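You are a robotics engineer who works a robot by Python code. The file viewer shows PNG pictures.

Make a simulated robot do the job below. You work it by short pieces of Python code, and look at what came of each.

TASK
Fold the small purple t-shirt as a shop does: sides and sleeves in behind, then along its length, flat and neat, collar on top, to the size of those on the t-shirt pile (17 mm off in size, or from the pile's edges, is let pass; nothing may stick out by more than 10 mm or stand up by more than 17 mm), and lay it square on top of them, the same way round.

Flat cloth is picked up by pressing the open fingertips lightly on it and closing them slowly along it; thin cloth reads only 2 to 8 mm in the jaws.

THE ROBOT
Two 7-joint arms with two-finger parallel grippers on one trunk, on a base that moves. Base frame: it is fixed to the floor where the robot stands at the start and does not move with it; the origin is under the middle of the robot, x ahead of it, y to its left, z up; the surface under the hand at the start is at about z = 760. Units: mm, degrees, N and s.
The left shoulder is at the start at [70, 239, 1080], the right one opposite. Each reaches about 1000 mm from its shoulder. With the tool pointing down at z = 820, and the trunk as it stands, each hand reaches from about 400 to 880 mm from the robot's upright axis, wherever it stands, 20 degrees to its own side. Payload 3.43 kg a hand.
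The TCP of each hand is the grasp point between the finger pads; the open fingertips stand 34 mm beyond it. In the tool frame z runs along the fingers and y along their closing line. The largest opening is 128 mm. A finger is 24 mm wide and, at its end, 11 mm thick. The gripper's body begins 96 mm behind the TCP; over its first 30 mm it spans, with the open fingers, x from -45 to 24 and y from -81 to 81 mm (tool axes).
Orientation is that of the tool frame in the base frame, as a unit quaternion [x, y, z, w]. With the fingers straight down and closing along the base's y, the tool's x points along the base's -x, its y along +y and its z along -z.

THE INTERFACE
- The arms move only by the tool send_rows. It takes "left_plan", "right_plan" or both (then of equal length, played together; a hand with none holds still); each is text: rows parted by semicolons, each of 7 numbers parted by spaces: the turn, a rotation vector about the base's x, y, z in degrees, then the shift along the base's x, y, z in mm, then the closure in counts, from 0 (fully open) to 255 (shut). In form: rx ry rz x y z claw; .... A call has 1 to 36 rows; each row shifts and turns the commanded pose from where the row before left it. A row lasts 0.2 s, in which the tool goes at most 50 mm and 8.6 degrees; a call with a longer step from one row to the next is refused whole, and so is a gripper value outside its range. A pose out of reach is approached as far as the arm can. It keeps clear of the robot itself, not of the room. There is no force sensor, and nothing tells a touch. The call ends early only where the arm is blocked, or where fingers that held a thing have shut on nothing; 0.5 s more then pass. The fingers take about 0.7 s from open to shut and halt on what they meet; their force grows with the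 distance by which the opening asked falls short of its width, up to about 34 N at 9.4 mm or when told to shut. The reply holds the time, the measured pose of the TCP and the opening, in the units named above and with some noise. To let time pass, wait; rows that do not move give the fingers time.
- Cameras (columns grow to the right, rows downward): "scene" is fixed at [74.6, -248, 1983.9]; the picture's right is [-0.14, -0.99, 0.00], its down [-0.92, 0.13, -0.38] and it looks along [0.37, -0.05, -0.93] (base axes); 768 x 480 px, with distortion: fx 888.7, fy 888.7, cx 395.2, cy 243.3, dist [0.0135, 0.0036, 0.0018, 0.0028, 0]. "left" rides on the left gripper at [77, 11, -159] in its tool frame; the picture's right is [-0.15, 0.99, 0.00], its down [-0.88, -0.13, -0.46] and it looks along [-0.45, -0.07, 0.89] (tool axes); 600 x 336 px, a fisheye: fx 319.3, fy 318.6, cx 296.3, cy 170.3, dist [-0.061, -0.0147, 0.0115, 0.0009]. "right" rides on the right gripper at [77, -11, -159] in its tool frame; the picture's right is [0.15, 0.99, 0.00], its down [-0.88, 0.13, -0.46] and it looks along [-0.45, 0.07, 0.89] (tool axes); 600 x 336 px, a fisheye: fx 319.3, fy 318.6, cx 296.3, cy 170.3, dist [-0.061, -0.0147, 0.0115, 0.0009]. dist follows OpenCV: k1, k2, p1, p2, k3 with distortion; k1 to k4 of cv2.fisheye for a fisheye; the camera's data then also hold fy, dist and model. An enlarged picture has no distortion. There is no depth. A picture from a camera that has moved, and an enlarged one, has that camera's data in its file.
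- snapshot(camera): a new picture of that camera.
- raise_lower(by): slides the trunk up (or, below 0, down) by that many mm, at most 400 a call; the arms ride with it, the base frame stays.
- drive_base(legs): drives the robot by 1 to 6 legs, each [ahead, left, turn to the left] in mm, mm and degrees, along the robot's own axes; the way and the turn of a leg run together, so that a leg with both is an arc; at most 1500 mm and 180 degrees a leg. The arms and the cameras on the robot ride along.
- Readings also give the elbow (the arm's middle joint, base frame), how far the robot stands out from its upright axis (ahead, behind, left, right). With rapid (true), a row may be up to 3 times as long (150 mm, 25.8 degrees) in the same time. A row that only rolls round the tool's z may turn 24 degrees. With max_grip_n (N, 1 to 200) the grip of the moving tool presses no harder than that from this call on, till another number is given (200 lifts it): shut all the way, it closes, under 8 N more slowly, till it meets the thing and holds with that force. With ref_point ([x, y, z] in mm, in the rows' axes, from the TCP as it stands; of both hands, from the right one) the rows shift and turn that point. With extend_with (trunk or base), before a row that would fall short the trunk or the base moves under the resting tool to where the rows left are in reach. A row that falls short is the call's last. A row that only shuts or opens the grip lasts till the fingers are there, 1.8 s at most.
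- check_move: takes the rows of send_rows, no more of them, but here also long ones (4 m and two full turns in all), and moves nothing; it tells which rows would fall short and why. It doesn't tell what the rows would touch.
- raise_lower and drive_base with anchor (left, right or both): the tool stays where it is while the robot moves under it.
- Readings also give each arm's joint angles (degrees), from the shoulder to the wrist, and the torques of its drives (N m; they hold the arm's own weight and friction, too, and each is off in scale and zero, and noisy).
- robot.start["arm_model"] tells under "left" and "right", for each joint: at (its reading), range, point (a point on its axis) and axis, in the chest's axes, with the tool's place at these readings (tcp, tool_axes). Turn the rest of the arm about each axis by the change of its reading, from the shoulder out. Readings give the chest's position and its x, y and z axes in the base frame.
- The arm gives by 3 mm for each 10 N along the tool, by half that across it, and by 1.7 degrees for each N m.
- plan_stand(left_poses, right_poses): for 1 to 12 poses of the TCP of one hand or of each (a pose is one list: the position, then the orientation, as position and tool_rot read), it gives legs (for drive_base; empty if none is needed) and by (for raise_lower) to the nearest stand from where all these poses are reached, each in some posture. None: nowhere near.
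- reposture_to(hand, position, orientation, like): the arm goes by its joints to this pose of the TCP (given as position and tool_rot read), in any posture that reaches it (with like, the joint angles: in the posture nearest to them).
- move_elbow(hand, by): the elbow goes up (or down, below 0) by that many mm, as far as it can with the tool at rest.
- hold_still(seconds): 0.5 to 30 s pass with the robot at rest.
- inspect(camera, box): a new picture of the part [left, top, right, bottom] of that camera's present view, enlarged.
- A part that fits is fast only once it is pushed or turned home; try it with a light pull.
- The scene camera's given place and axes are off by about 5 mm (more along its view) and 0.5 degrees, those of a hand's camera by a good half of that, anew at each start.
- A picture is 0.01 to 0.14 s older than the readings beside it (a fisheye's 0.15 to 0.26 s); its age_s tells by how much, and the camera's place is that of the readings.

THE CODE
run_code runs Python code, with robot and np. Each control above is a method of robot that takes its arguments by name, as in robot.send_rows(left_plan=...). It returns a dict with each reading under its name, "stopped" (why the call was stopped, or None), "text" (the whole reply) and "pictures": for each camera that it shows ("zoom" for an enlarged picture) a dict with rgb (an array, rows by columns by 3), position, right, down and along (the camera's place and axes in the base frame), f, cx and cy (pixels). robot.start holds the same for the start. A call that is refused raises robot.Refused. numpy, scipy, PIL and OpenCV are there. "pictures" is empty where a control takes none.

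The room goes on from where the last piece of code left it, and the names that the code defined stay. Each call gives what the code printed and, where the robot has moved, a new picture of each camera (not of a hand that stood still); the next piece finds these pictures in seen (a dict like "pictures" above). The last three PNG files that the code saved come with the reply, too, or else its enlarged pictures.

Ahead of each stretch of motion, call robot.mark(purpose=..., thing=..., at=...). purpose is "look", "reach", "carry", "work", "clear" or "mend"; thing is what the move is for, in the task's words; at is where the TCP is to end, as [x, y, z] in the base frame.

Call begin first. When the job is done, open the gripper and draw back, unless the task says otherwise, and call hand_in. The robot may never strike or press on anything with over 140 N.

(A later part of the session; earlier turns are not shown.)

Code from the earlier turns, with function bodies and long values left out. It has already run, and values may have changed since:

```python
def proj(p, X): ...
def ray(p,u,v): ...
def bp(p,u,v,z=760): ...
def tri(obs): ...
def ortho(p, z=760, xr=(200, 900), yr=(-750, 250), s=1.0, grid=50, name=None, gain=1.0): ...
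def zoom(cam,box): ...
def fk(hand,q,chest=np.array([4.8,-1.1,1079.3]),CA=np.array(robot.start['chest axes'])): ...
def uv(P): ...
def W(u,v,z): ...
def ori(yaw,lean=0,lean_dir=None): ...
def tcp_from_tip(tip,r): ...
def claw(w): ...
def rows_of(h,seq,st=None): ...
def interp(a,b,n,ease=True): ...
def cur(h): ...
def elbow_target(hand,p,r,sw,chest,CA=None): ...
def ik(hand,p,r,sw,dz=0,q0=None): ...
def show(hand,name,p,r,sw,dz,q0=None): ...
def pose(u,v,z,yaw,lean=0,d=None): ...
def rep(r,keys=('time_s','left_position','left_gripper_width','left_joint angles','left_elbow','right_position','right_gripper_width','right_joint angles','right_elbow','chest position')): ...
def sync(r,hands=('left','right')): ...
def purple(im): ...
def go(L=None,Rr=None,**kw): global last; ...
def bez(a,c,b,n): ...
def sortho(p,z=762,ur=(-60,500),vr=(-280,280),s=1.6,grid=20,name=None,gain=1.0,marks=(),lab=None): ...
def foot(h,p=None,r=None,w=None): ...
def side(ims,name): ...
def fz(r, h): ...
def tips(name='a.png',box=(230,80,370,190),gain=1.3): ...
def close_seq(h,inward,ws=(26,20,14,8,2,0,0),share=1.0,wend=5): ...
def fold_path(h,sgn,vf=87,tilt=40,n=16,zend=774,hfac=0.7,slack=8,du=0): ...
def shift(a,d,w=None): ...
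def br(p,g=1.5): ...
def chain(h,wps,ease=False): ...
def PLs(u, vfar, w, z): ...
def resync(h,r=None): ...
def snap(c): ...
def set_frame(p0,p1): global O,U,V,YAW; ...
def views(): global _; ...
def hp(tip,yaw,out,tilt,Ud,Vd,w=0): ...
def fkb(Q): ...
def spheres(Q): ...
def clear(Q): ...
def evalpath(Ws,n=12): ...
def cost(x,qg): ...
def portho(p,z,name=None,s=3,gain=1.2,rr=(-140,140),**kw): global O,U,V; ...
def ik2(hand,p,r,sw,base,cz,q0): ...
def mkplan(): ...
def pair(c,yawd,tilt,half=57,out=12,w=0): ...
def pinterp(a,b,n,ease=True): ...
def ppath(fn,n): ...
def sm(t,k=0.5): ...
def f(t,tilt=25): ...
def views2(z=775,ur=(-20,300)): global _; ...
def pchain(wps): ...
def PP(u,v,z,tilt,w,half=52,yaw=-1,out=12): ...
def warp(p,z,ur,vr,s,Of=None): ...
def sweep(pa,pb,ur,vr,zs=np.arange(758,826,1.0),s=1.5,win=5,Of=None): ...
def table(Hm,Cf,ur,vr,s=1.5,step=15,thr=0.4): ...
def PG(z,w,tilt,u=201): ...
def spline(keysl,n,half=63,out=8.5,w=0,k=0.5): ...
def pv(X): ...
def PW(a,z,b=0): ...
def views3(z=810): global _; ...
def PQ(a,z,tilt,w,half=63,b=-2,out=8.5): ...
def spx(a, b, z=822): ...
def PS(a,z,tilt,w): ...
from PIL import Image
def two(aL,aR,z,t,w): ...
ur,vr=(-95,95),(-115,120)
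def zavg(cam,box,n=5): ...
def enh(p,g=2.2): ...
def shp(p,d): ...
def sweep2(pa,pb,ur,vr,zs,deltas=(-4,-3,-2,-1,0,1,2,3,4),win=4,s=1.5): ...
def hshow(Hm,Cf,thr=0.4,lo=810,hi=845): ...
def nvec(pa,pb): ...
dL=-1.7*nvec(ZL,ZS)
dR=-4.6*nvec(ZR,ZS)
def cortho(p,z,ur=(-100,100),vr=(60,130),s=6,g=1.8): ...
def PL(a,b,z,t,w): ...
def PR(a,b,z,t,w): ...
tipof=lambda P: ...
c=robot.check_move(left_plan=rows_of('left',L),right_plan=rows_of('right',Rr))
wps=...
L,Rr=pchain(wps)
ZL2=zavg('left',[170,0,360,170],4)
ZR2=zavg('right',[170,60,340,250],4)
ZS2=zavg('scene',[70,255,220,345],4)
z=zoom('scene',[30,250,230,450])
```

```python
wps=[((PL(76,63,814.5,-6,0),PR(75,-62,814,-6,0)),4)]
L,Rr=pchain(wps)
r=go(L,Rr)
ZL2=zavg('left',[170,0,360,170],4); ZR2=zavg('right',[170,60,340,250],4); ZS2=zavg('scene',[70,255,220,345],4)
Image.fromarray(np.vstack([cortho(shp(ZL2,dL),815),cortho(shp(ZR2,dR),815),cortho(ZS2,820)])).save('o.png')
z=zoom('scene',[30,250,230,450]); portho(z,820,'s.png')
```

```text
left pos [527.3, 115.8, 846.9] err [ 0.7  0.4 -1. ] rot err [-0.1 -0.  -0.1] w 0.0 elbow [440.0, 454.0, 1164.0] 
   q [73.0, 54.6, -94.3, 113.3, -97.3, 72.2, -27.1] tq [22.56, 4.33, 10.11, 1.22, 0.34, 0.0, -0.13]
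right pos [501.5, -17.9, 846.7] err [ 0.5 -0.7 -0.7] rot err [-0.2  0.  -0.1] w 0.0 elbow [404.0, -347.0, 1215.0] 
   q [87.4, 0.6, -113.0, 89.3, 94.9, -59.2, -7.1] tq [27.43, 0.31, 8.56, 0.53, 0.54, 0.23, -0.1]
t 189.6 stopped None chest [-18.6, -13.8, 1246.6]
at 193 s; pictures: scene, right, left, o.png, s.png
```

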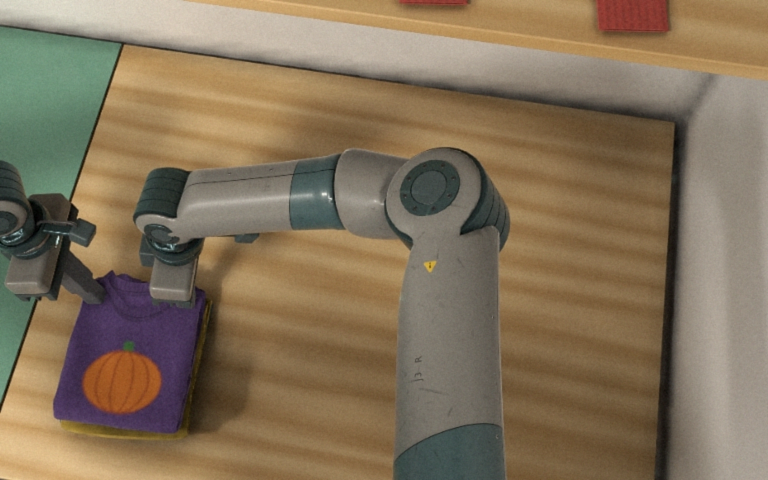

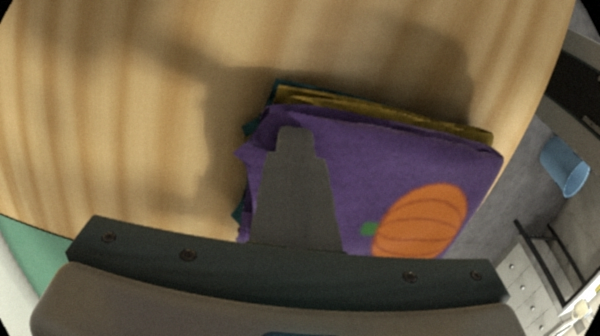

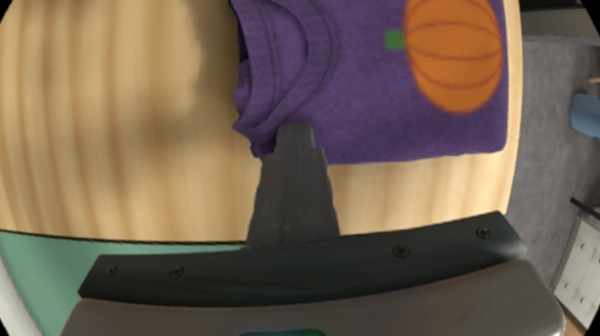

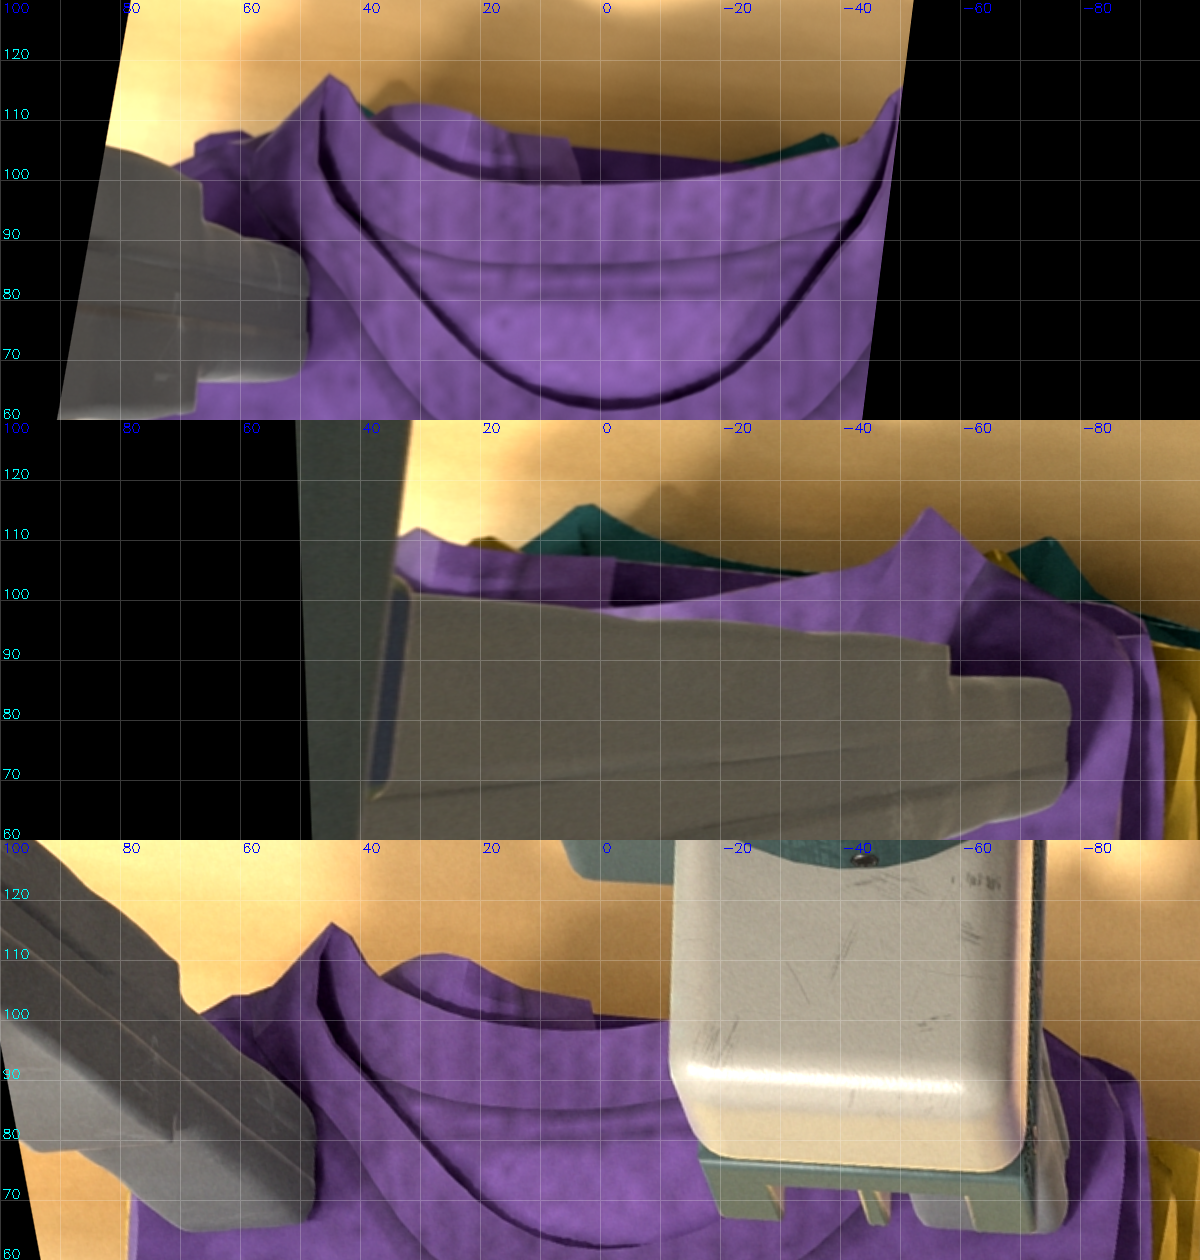

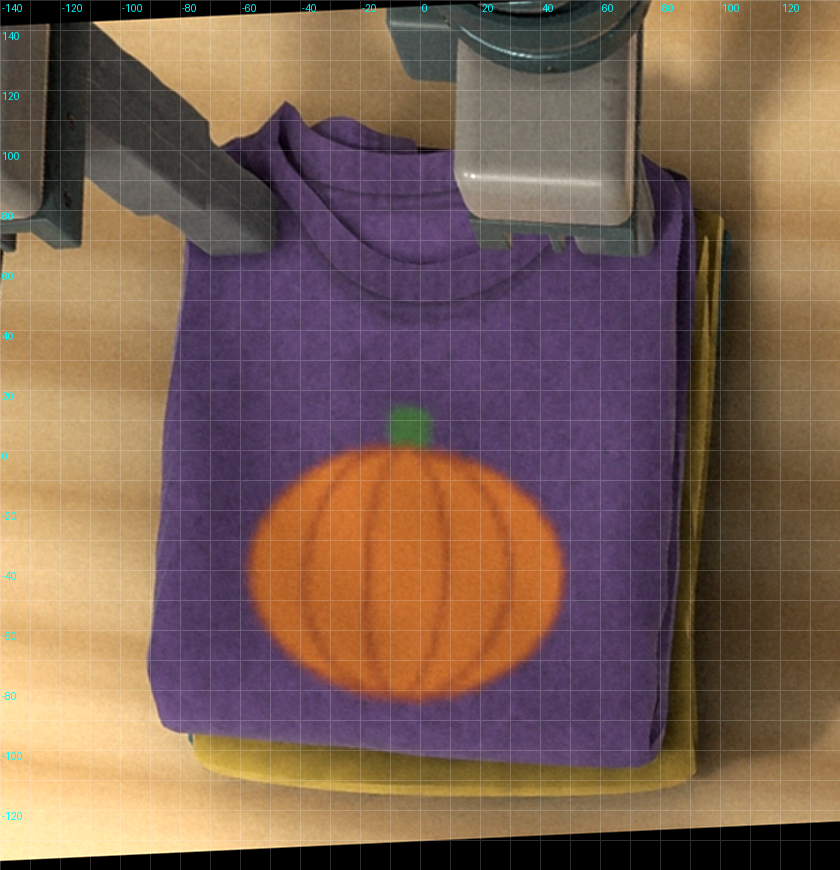

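```python
W1=[((PL(77,63,828,-6,0),PR(76,-62,828,-6,0)),2),
    ((PL(62,64,853,-5,6),PR(60,-63,853,-5,6)),2),
    ((PL(-34,66,856,-2,34),PR(-40,-64,856,-2,34)),3),
    ((PL(-47,66,840,-1,36),PR(-55,-64,840,-1,36)),1),
    ((PL(-47,66,810.5,-1,36),PR(-55,-64,810.5,-1,36)),4),
    ((PL(-47,66,810.5,-1,36),PR(-55,-64,810.5,-1,36)),2),
    ((PL(-47,66,846,-1,36),PR(-55,-64,846,-1,36)),3),
    ((PL(-70,30,850,-3,8),PR(-60,-110,858,-3,12)),2),
    ((PL(-75,26,838,-3,4),PR(-62,-116,858,-3,4)),1),
    ((PL(-75,26,810.5,-3,4),PR(-62,-116,858,-3,4)),4),
    ((PL(-75,26,810.5,-3,4),PR(-62,-116,858,-3,4)),2),
    ((PL(-75,26,846,-3,4),PR(-62,-116,858,-3,4)),3)]
W2=[((PL(-10,108,880,-8,20),PR(-78,-24,852,-3,4)),4),
    ((PL(0,116,885,-8,24),PR(-81,-16,838,-3,4)),1),
    ((PL(0,116,885,-8,24),PR(-81,-16,810.5,-3,4)),4),
    ((PL(0,116,885,-8,24),PR(-81,-16,810.5,-3,4)),2),
    ((PL(0,116,885,-8,24),PR(-81,-16,850,-3,4)),3)]
L,Rr=pchain(W1+W2); print(len(L))
n1=sum(n for _,n in W1)
c=robot.check_move(left_plan=rows_of('left',L[:n1]),right_plan=rows_of('right',Rr[:n1])); print(c['text'][:800])
Lc=[L[i] for i in (3,6,n1-1)]+L[n1:]; Rc=[Rr[i] for i in (3,6,n1-1)]+Rr[n1:]
c2=robot.check_move(left_plan=rows_of('left',Lc),right_plan=rows_of('right',Rc)); print(c2['text'][:800])
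```

```text
43
every row is in reach
every row is in reach
at 193 s; pictures: scene
```

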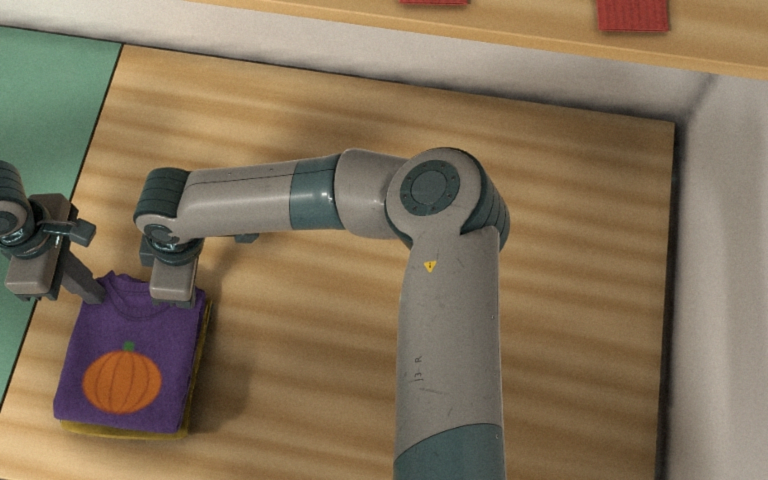

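```python
L,Rr=pchain(W1)
robot.mark(purpose='work',thing='purple t-shirt: pat its edges and fold flat',at=[float(x) for x in W1[-1][0][0][0]])
r=go(L,Rr)
if not r['stopped']:
    L,Rr=pchain(W2)
    robot.mark(purpose='work',thing='purple t-shirt: pat the middle of its fold flat',at=[float(x) for x in W2[-1][0][1][0]])
    r=go(L,Rr)
if not r['stopped']:
    W3=[((PL(8,116,890,-8,30),PR(-50,-60,878,-5,20)),2),((PL(40,110,915,-10,50),PR(60,-130,915,-10,50)),4)]
    L,Rr=pchain(W3)
    c=robot.check_move(left_plan=rows_of('left',L),right_plan=rows_of('right',Rr)); print(c['text'][:400])
    if 'every row' in c['text']:
        robot.mark(purpose='clear',thing='purple t-shirt',at=[float(x) for x in W3[-1][0][1][0]])
        r=go(L,Rr)
z=zoom('scene',[30,250,230,450]); portho(z,820,'s.png')
```

```text
left pos [370.4, 107.2, 878.3] err [ 0.8  0.3 -1.3] rot err [-0.2 -0.1  0.2] w 4.0 elbow [423.0, 473.0, 1156.0] 
   q [69.8, 57.6, -95.9, 143.1, -112.5, 76.6, 1.1] tq [18.11, 5.97, 7.32, 2.81, 0.36, -0.21, -0.08]
right pos [355.2, -45.7, 890.4] err [ 0.5 -0.7 -1.2] rot err [-0.2  0.  -0.3] w 3.6 elbow [395.0, -385.0, 1269.0] 
   q [94.8, 5.8, -116.3, 122.6, 78.6, -57.0, 24.8] tq [23.77, 0.45, 7.81, 2.03, 0.49, 0.24, -0.02]
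t 199.7 stopped None chest [-19.2, -14.1, 1247.2]
left pos [463.3, 181.6, 916.8] err [ 0.6  0.5 -1.5] rot err [ 0.  -0.   0.1] w 24.1 elbow [384.0, 523.0, 1204.0] 
   q [77.9, 67.5, -92.6, 127.7, -91.4, 77.7, -26.0] tq [17.35, 4.4, 9.29, 1.69, 0.33, -0.18, -0.08]
right pos [354.8, 55.3, 882.8] err [ 0.5 -1.5 -0.8] rot err [ 0.  -0.1 -0.3] w 3.6 elbow [413.0, -290.0, 1248.0] 
   q [91.9, -7.1, -112.8, 112.8, 80.7, -59.1, 28.1] tq [23.34, 0.82, 8.86, 1.79, 0.59, 0.14, -0.08]
t 203.1 stopped None chest [-19.0, -13.1, 1246.0]
every row is in reach
left pos [502.5, 168.2, 946.8] err [ 0.5  0.5 -1.3] rot err [-0.1 -0.3  0.1] w 50.1 elbow [407.0, 502.0, 1217.0] 
   q [82.1, 63.6, -91.6, 120.4, -85.0, 81.5, -29.5] tq [20.41, 2.88, 10.55, 0.58, 0.5, 0.05, 0.07]
right pos [476.9, -82.8, 946.8] err [ 0.8 -1.  -1.3] rot err [-0.   0.2 -0.1] w 50.5 elbow [382.0, -423.0, 1279.0] 
   q [95.4, 11.4, -107.9, 100.2, 104.3, -65.5, -9.8] tq [27.99, 0.06, 9.31, 0.87, 0.75, 0.25, -0.02]
t 204.8 stopped None chest [-18.7, -13.9, 1248.1]
at 205 s; pictures: scene, right, left, s.png
```

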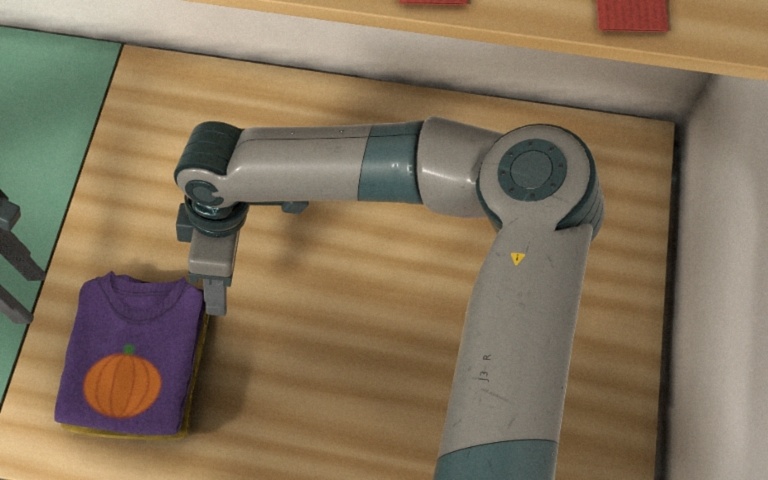

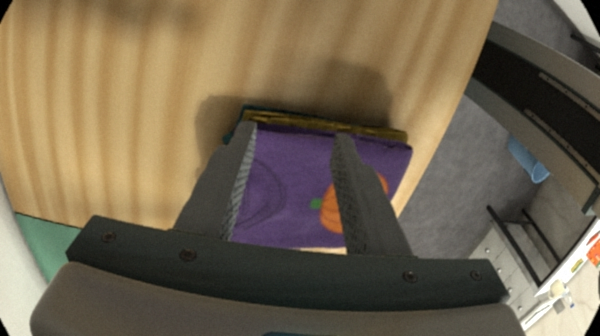

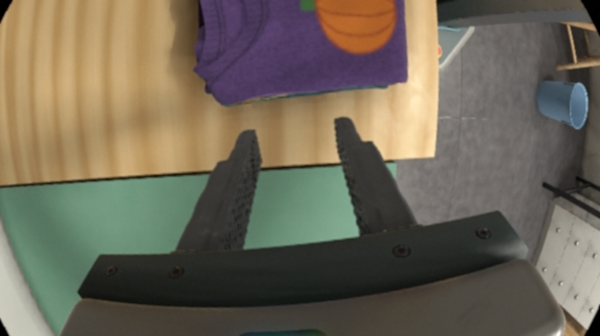

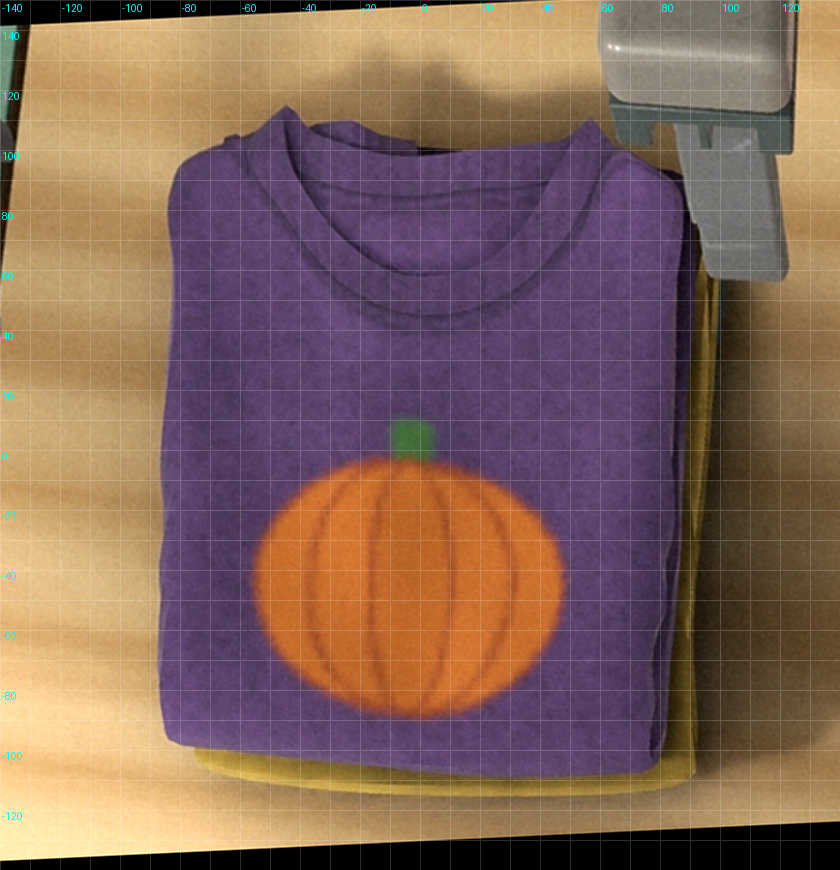

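```python
ZS=zavg('scene',[40,255,220,445],6); ZL=zavg('left',[180,0,420,130],6); ZR=zavg('right',[215,90,425,260],6)
side([enh(ZL,1.6),enh(ZR,1.5)],'a.png'); print(pv(ZL['position']),pv(ZR['position']))
Zs=np.arange(806,850,1.0)
Hm,Cf,K=sweep2(ZL,ZS,ur,vr,Zs,deltas=(-3,-2,-1,0,1)); table(Hm,Cf,ur,vr,step=12,thr=0.4); print(np.unique(K,return_counts=True))
H2,C2,K2=sweep2(ZR,ZS,ur,vr,Zs,deltas=(-7,-6,-5,-4,-3,-2)); table(H2,C2,ur,vr,step=12,thr=0.4); print(np.unique(K2,return_counts=True))
side([hshow(Hm,Cf),hshow(H2,C2)],'h.png')
ZL2=zavg('left',[170,0,290,120],4); ZS2=zavg('scene',[70,255,220,345],4)
Image.fromarray(np.vstack([cortho(shp(ZL2,dL),818),cortho(ZS2,818)])).save('o.png')
```

```text
[  63.9   62.5 1115. ] [ 104.1 -235.2 1089.1]
   v\u  -90  -78  -66  -54  -42  -30  -18   -6    6   18   30   42   54   66   78   90
   115    .  807  809  815  815  835  849  825  806    .  807    .    .    .    .    .
   103  810  814  811    .  819  818  824  820  818  819  816    .    .    .    .    .
    91  808  813  818  819  819  819  819  817  819  820  816  820  818    .    .    .
    79    .  818  818  817  817  817  817  816  818  819  818  818  818  817    .    .
    67    .  819  818  818  816  818  818  818  819  819  818  817  817    .    .    .
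    55  821  821  819  818  817  819  819  819  820  819  818  818  818    .    .    .
    43    .  822  820  819  818  819  821  821  821  820  819  819  819    .    .    .
    31  806  823  821  819  820  820  823  823  822  821  821  820    .    .    .    .
    19  807  823  822  821  822  823  824  825  823  822  821  821    .    .    .    .
     7  808  848  823  822  823  824  826  825  823  822  821  821    .    .    .    .
    -5  809    .  824  822  822  824  825  825  823  822  821  822    .    .    .    .
   -17  806  825  824  823  822  824  825  825  822  821  821  822    .    .    .    .
   -29  808  825  825  823  822  823  825  825  821  821  821  821  847    .    .    .
   -41  810    .  825  823  822  822  823  823  820  820  822  824  833    .    .    .
   -53  810  825  825  823  822  822  822  822  820  820  823  830  831    .    .    .
   -65  808  824  824  824  823  822  821  821  820  824  824  835  836    .    .    .
   -77  818  823  824  824  824  825  822  821  820  823  824  824    .    .    .    .
   -89  815  812  806    .    .  823  823  821  821  823  824    .    .    .    .    .
  -101  812  812  806  806    .    .    .  821    .  820    .    .    .    .    .    .
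(array([-3, -2, -1]), array([12209, 75247, 12864]))
   v\u  -90  -78  -66  -54  -42  -30  -18   -6    6   18   30   42   54   66   78   90
   115    .  849  844  817  827  812  817    .  829  836  841  841  849  849  831  834
   103    .    .    .    .    .    .  812  815    .    .  831    .    .    .    .  841
    91    .  822  827  824  823    .  847    .    .    .    .    .    .    .  844  819
    79    .  823  822  822  822  821  821  820  822  823    .    .  818    .  838    .
    67    .  826  822  821  821  821  820  820  821  822  820  820  820  821  821  818
    55  839  830  822  822  821  821  822  821  823  822  821  820  821  821  822  818
    43  844    .  824  822  821  822  824  825  824  823  822  822  822  822  823  843
    31    .  835  825  823  823  823  825  826  825  824  823  823  822  824  827  835
    19    .  838  826  825  826  826  828  827  826  825  824  823  824  826  828  833
     7    .  824  827  826  826  828  829  828  826  825  824  824  825  827  828  806
    -5  814  824  827  826  826  827  829  828  826  824  824  825    .    .    .  807
   -17    .  824  828  826  826  827  829  829  826    .    .    .    .    .    .  807
   -29  825  826  829  826  825  826  829    .    .    .    .    .    .    .    .  830
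   -41  825  826  829  808    .    .    .    .    .    .    .    .    .  830  831    .
   -53  824    .    .    .    .    .    .    .    .    .    .    .    .  831  831  833
   -65    .    .    .    .    .    .    .    .    .  820  837    .  829  831  814  809
   -77    .  845    .    .    .    .    .    .    .    .  829  828  830  831  822  806
   -89    .    .    .    .    .    .    .    .  809  829  827  827  829  829  824  806
  -101  834    .    .    .    .    .    .    .  826    .    .  806    .  813  849    .
(array([-7, -6, -5, -4, -3, -2]), array([ 5790,  6064, 26980, 48028,  4832,  8626]))
at 205 s; pictures: a.png, h.png, o.png
```

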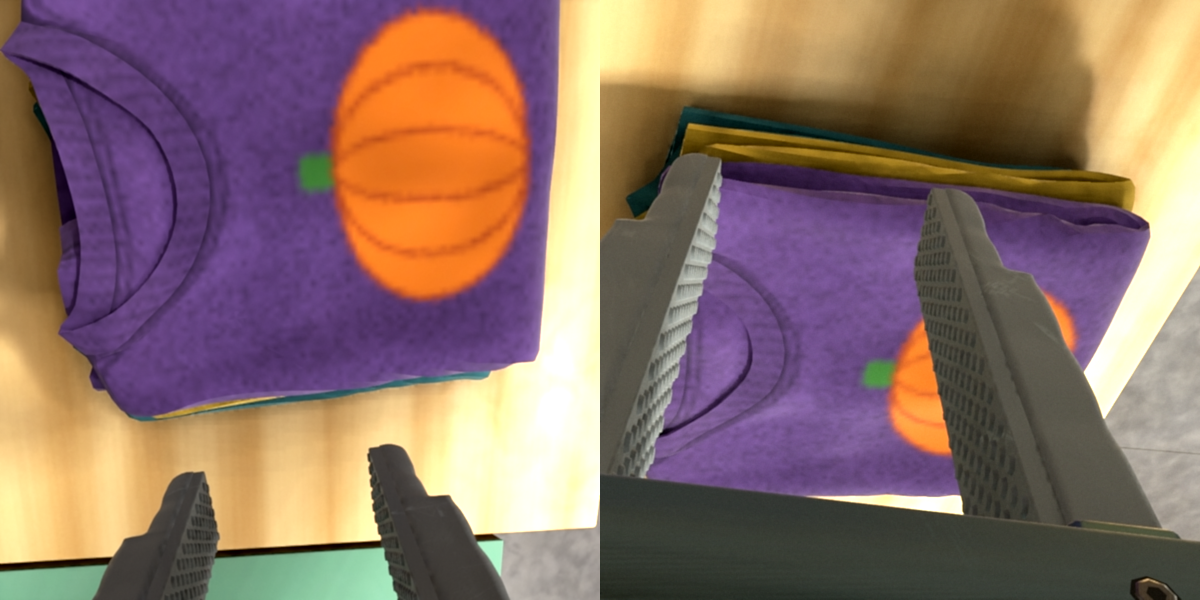

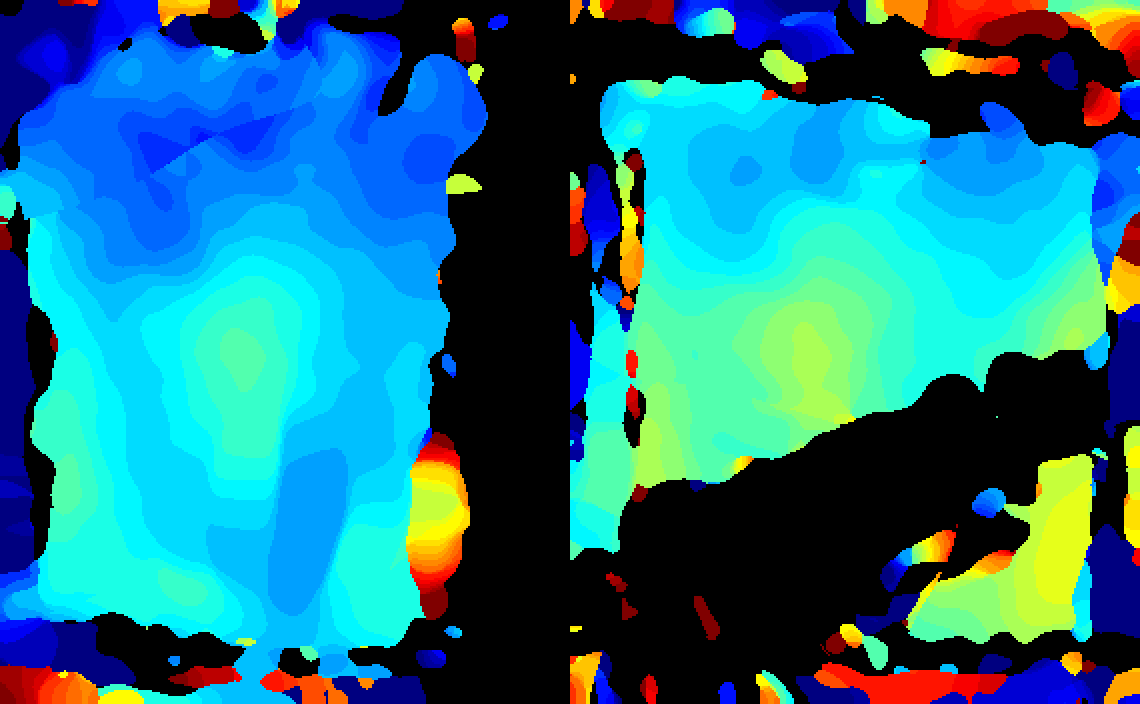

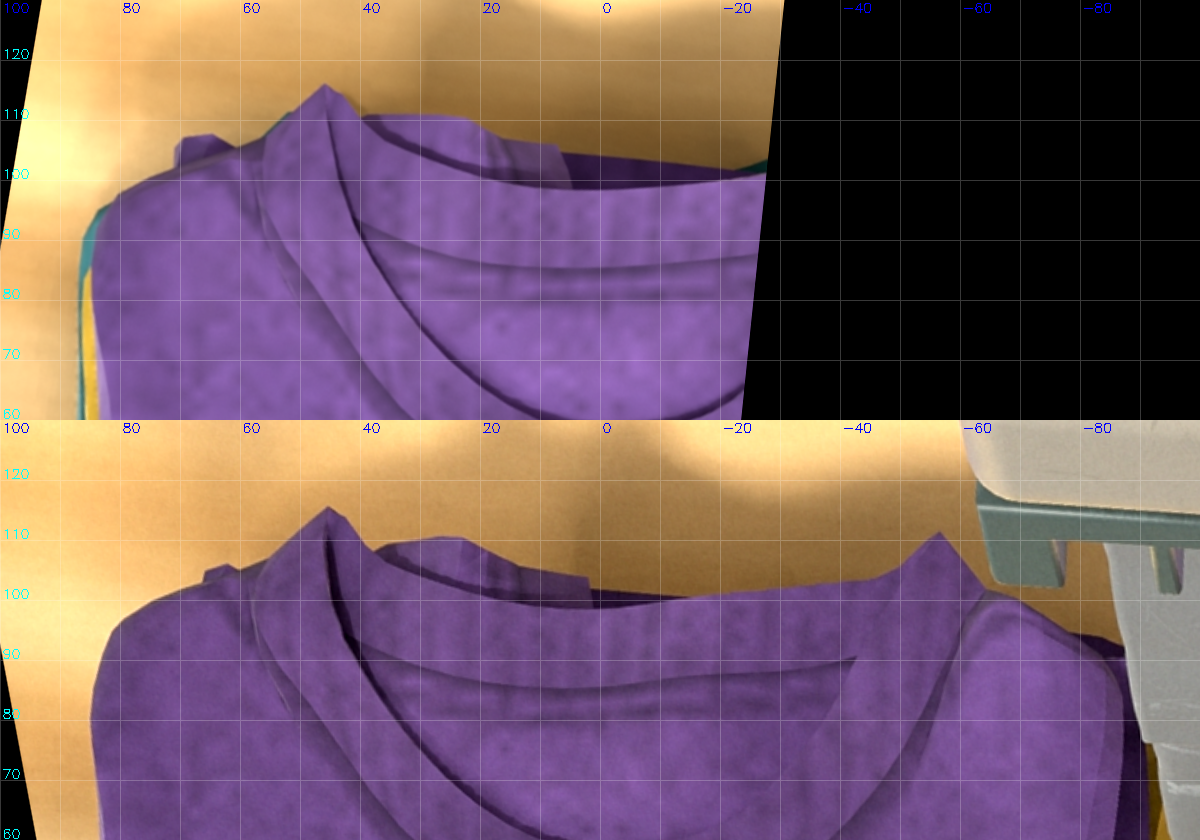

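```python
W4=[((PL(45,165,965,-10,128),PR(50,-195,965,-10,128)),5)]
L,Rr=pchain(W4)
c=robot.check_move(left_plan=rows_of('left',L),right_plan=rows_of('right',Rr)); print(c['text'][:400])
if 'every row' in c['text']:
    robot.mark(purpose='clear',thing='purple t-shirt',at=[float(x) for x in W4[-1][0][1][0]])
    r=go(L,Rr)
z=zoom('scene',[30,250,230,450]); portho(z,820,'o.png'); Image.fromarray(z['rgb']).save('s.png')
side([Image.fromarray(robot.start['pictures']['scene']['rgb']),Image.fromarray(snap('scene')['rgb'])],'a.png')
```

```text
every row is in reach
left pos [517.8, 220.9, 996.1] err [ 0.8 -0.  -2. ] rot err [-0.  -0.1  0.1] w 127.9 elbow [376.0, 532.0, 1237.0] 
   q [86.0, 69.6, -88.2, 118.0, -79.4, 88.0, -37.1] tq [18.74, 1.83, 9.72, 0.98, 0.36, 0.04, 0.0]
right pos [456.2, -144.8, 996.9] err [ 1.7 -0.9 -1.2] rot err [-0.2  0.2 -0.3] w 127.8 elbow [347.0, -485.0, 1309.0] 
   q [99.7, 20.8, -105.5, 108.0, 106.9, -69.2, -11.2] tq [26.23, -0.14, 9.1, 0.4, 0.65, 0.28, -0.02]
t 206.6 stopped None chest [-18.5, -14.1, 1247.8]
at 207 s; pictures: scene, right, left, o.png, s.png, a.png
```

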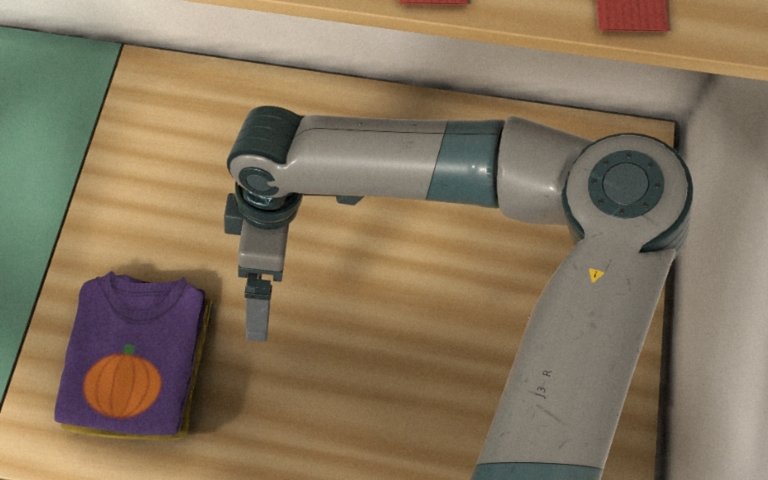

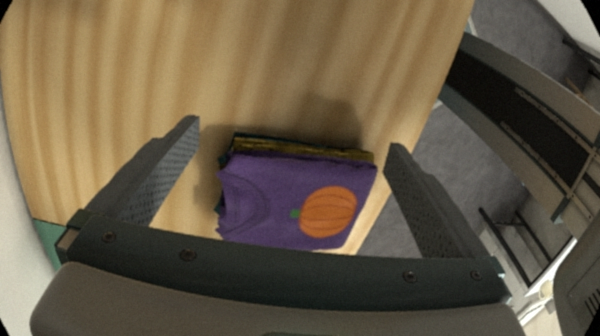

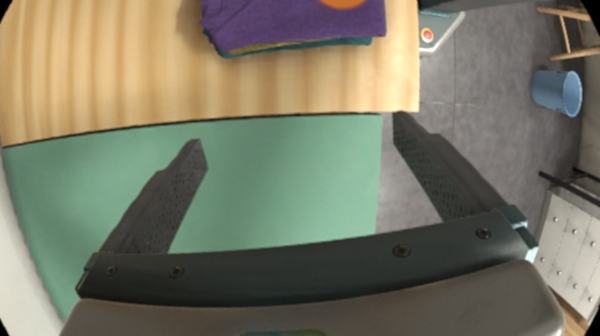

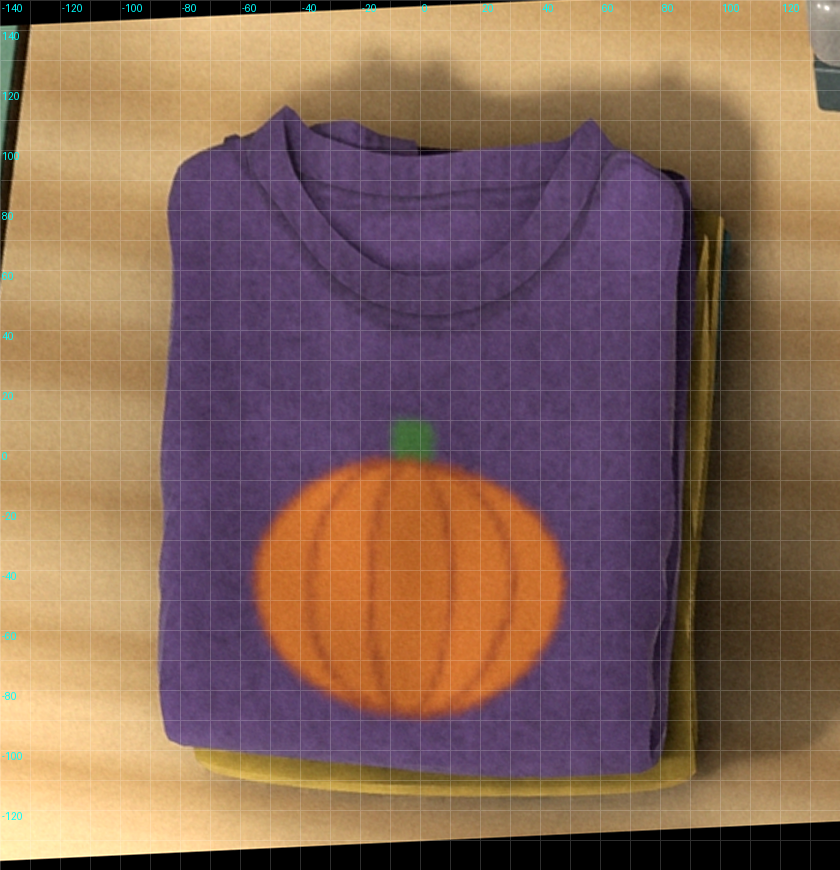

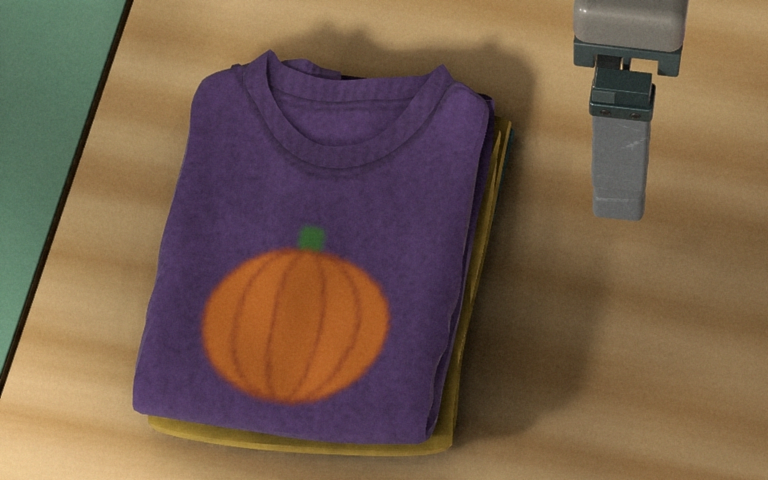

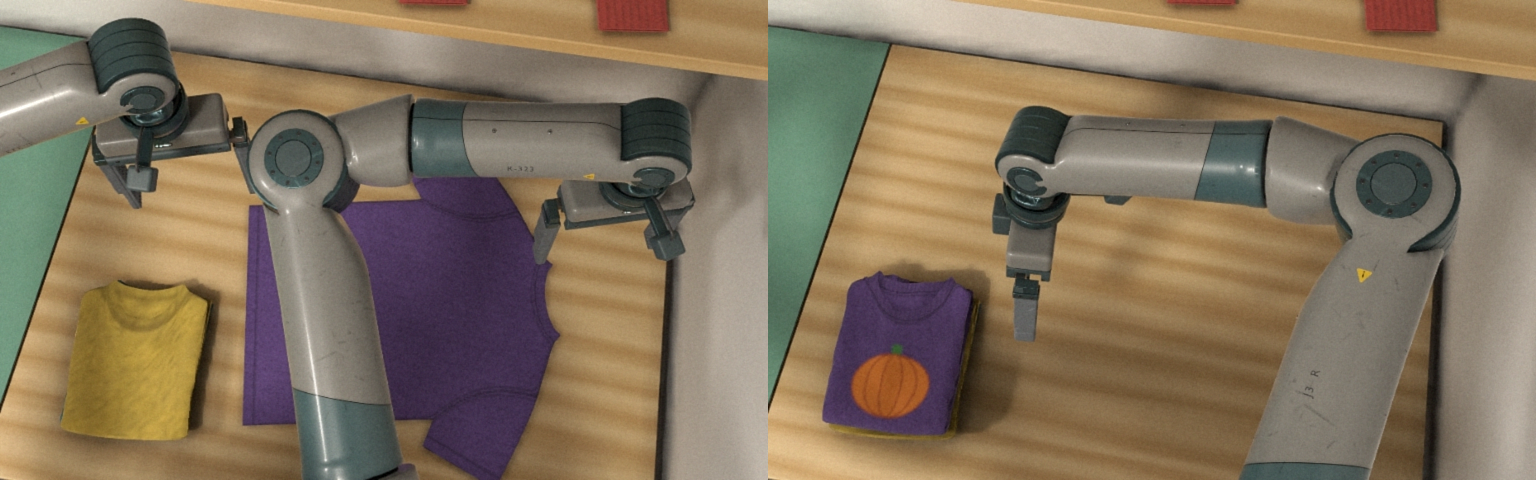

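Request:
hand_in()

```text
Handed in.
```

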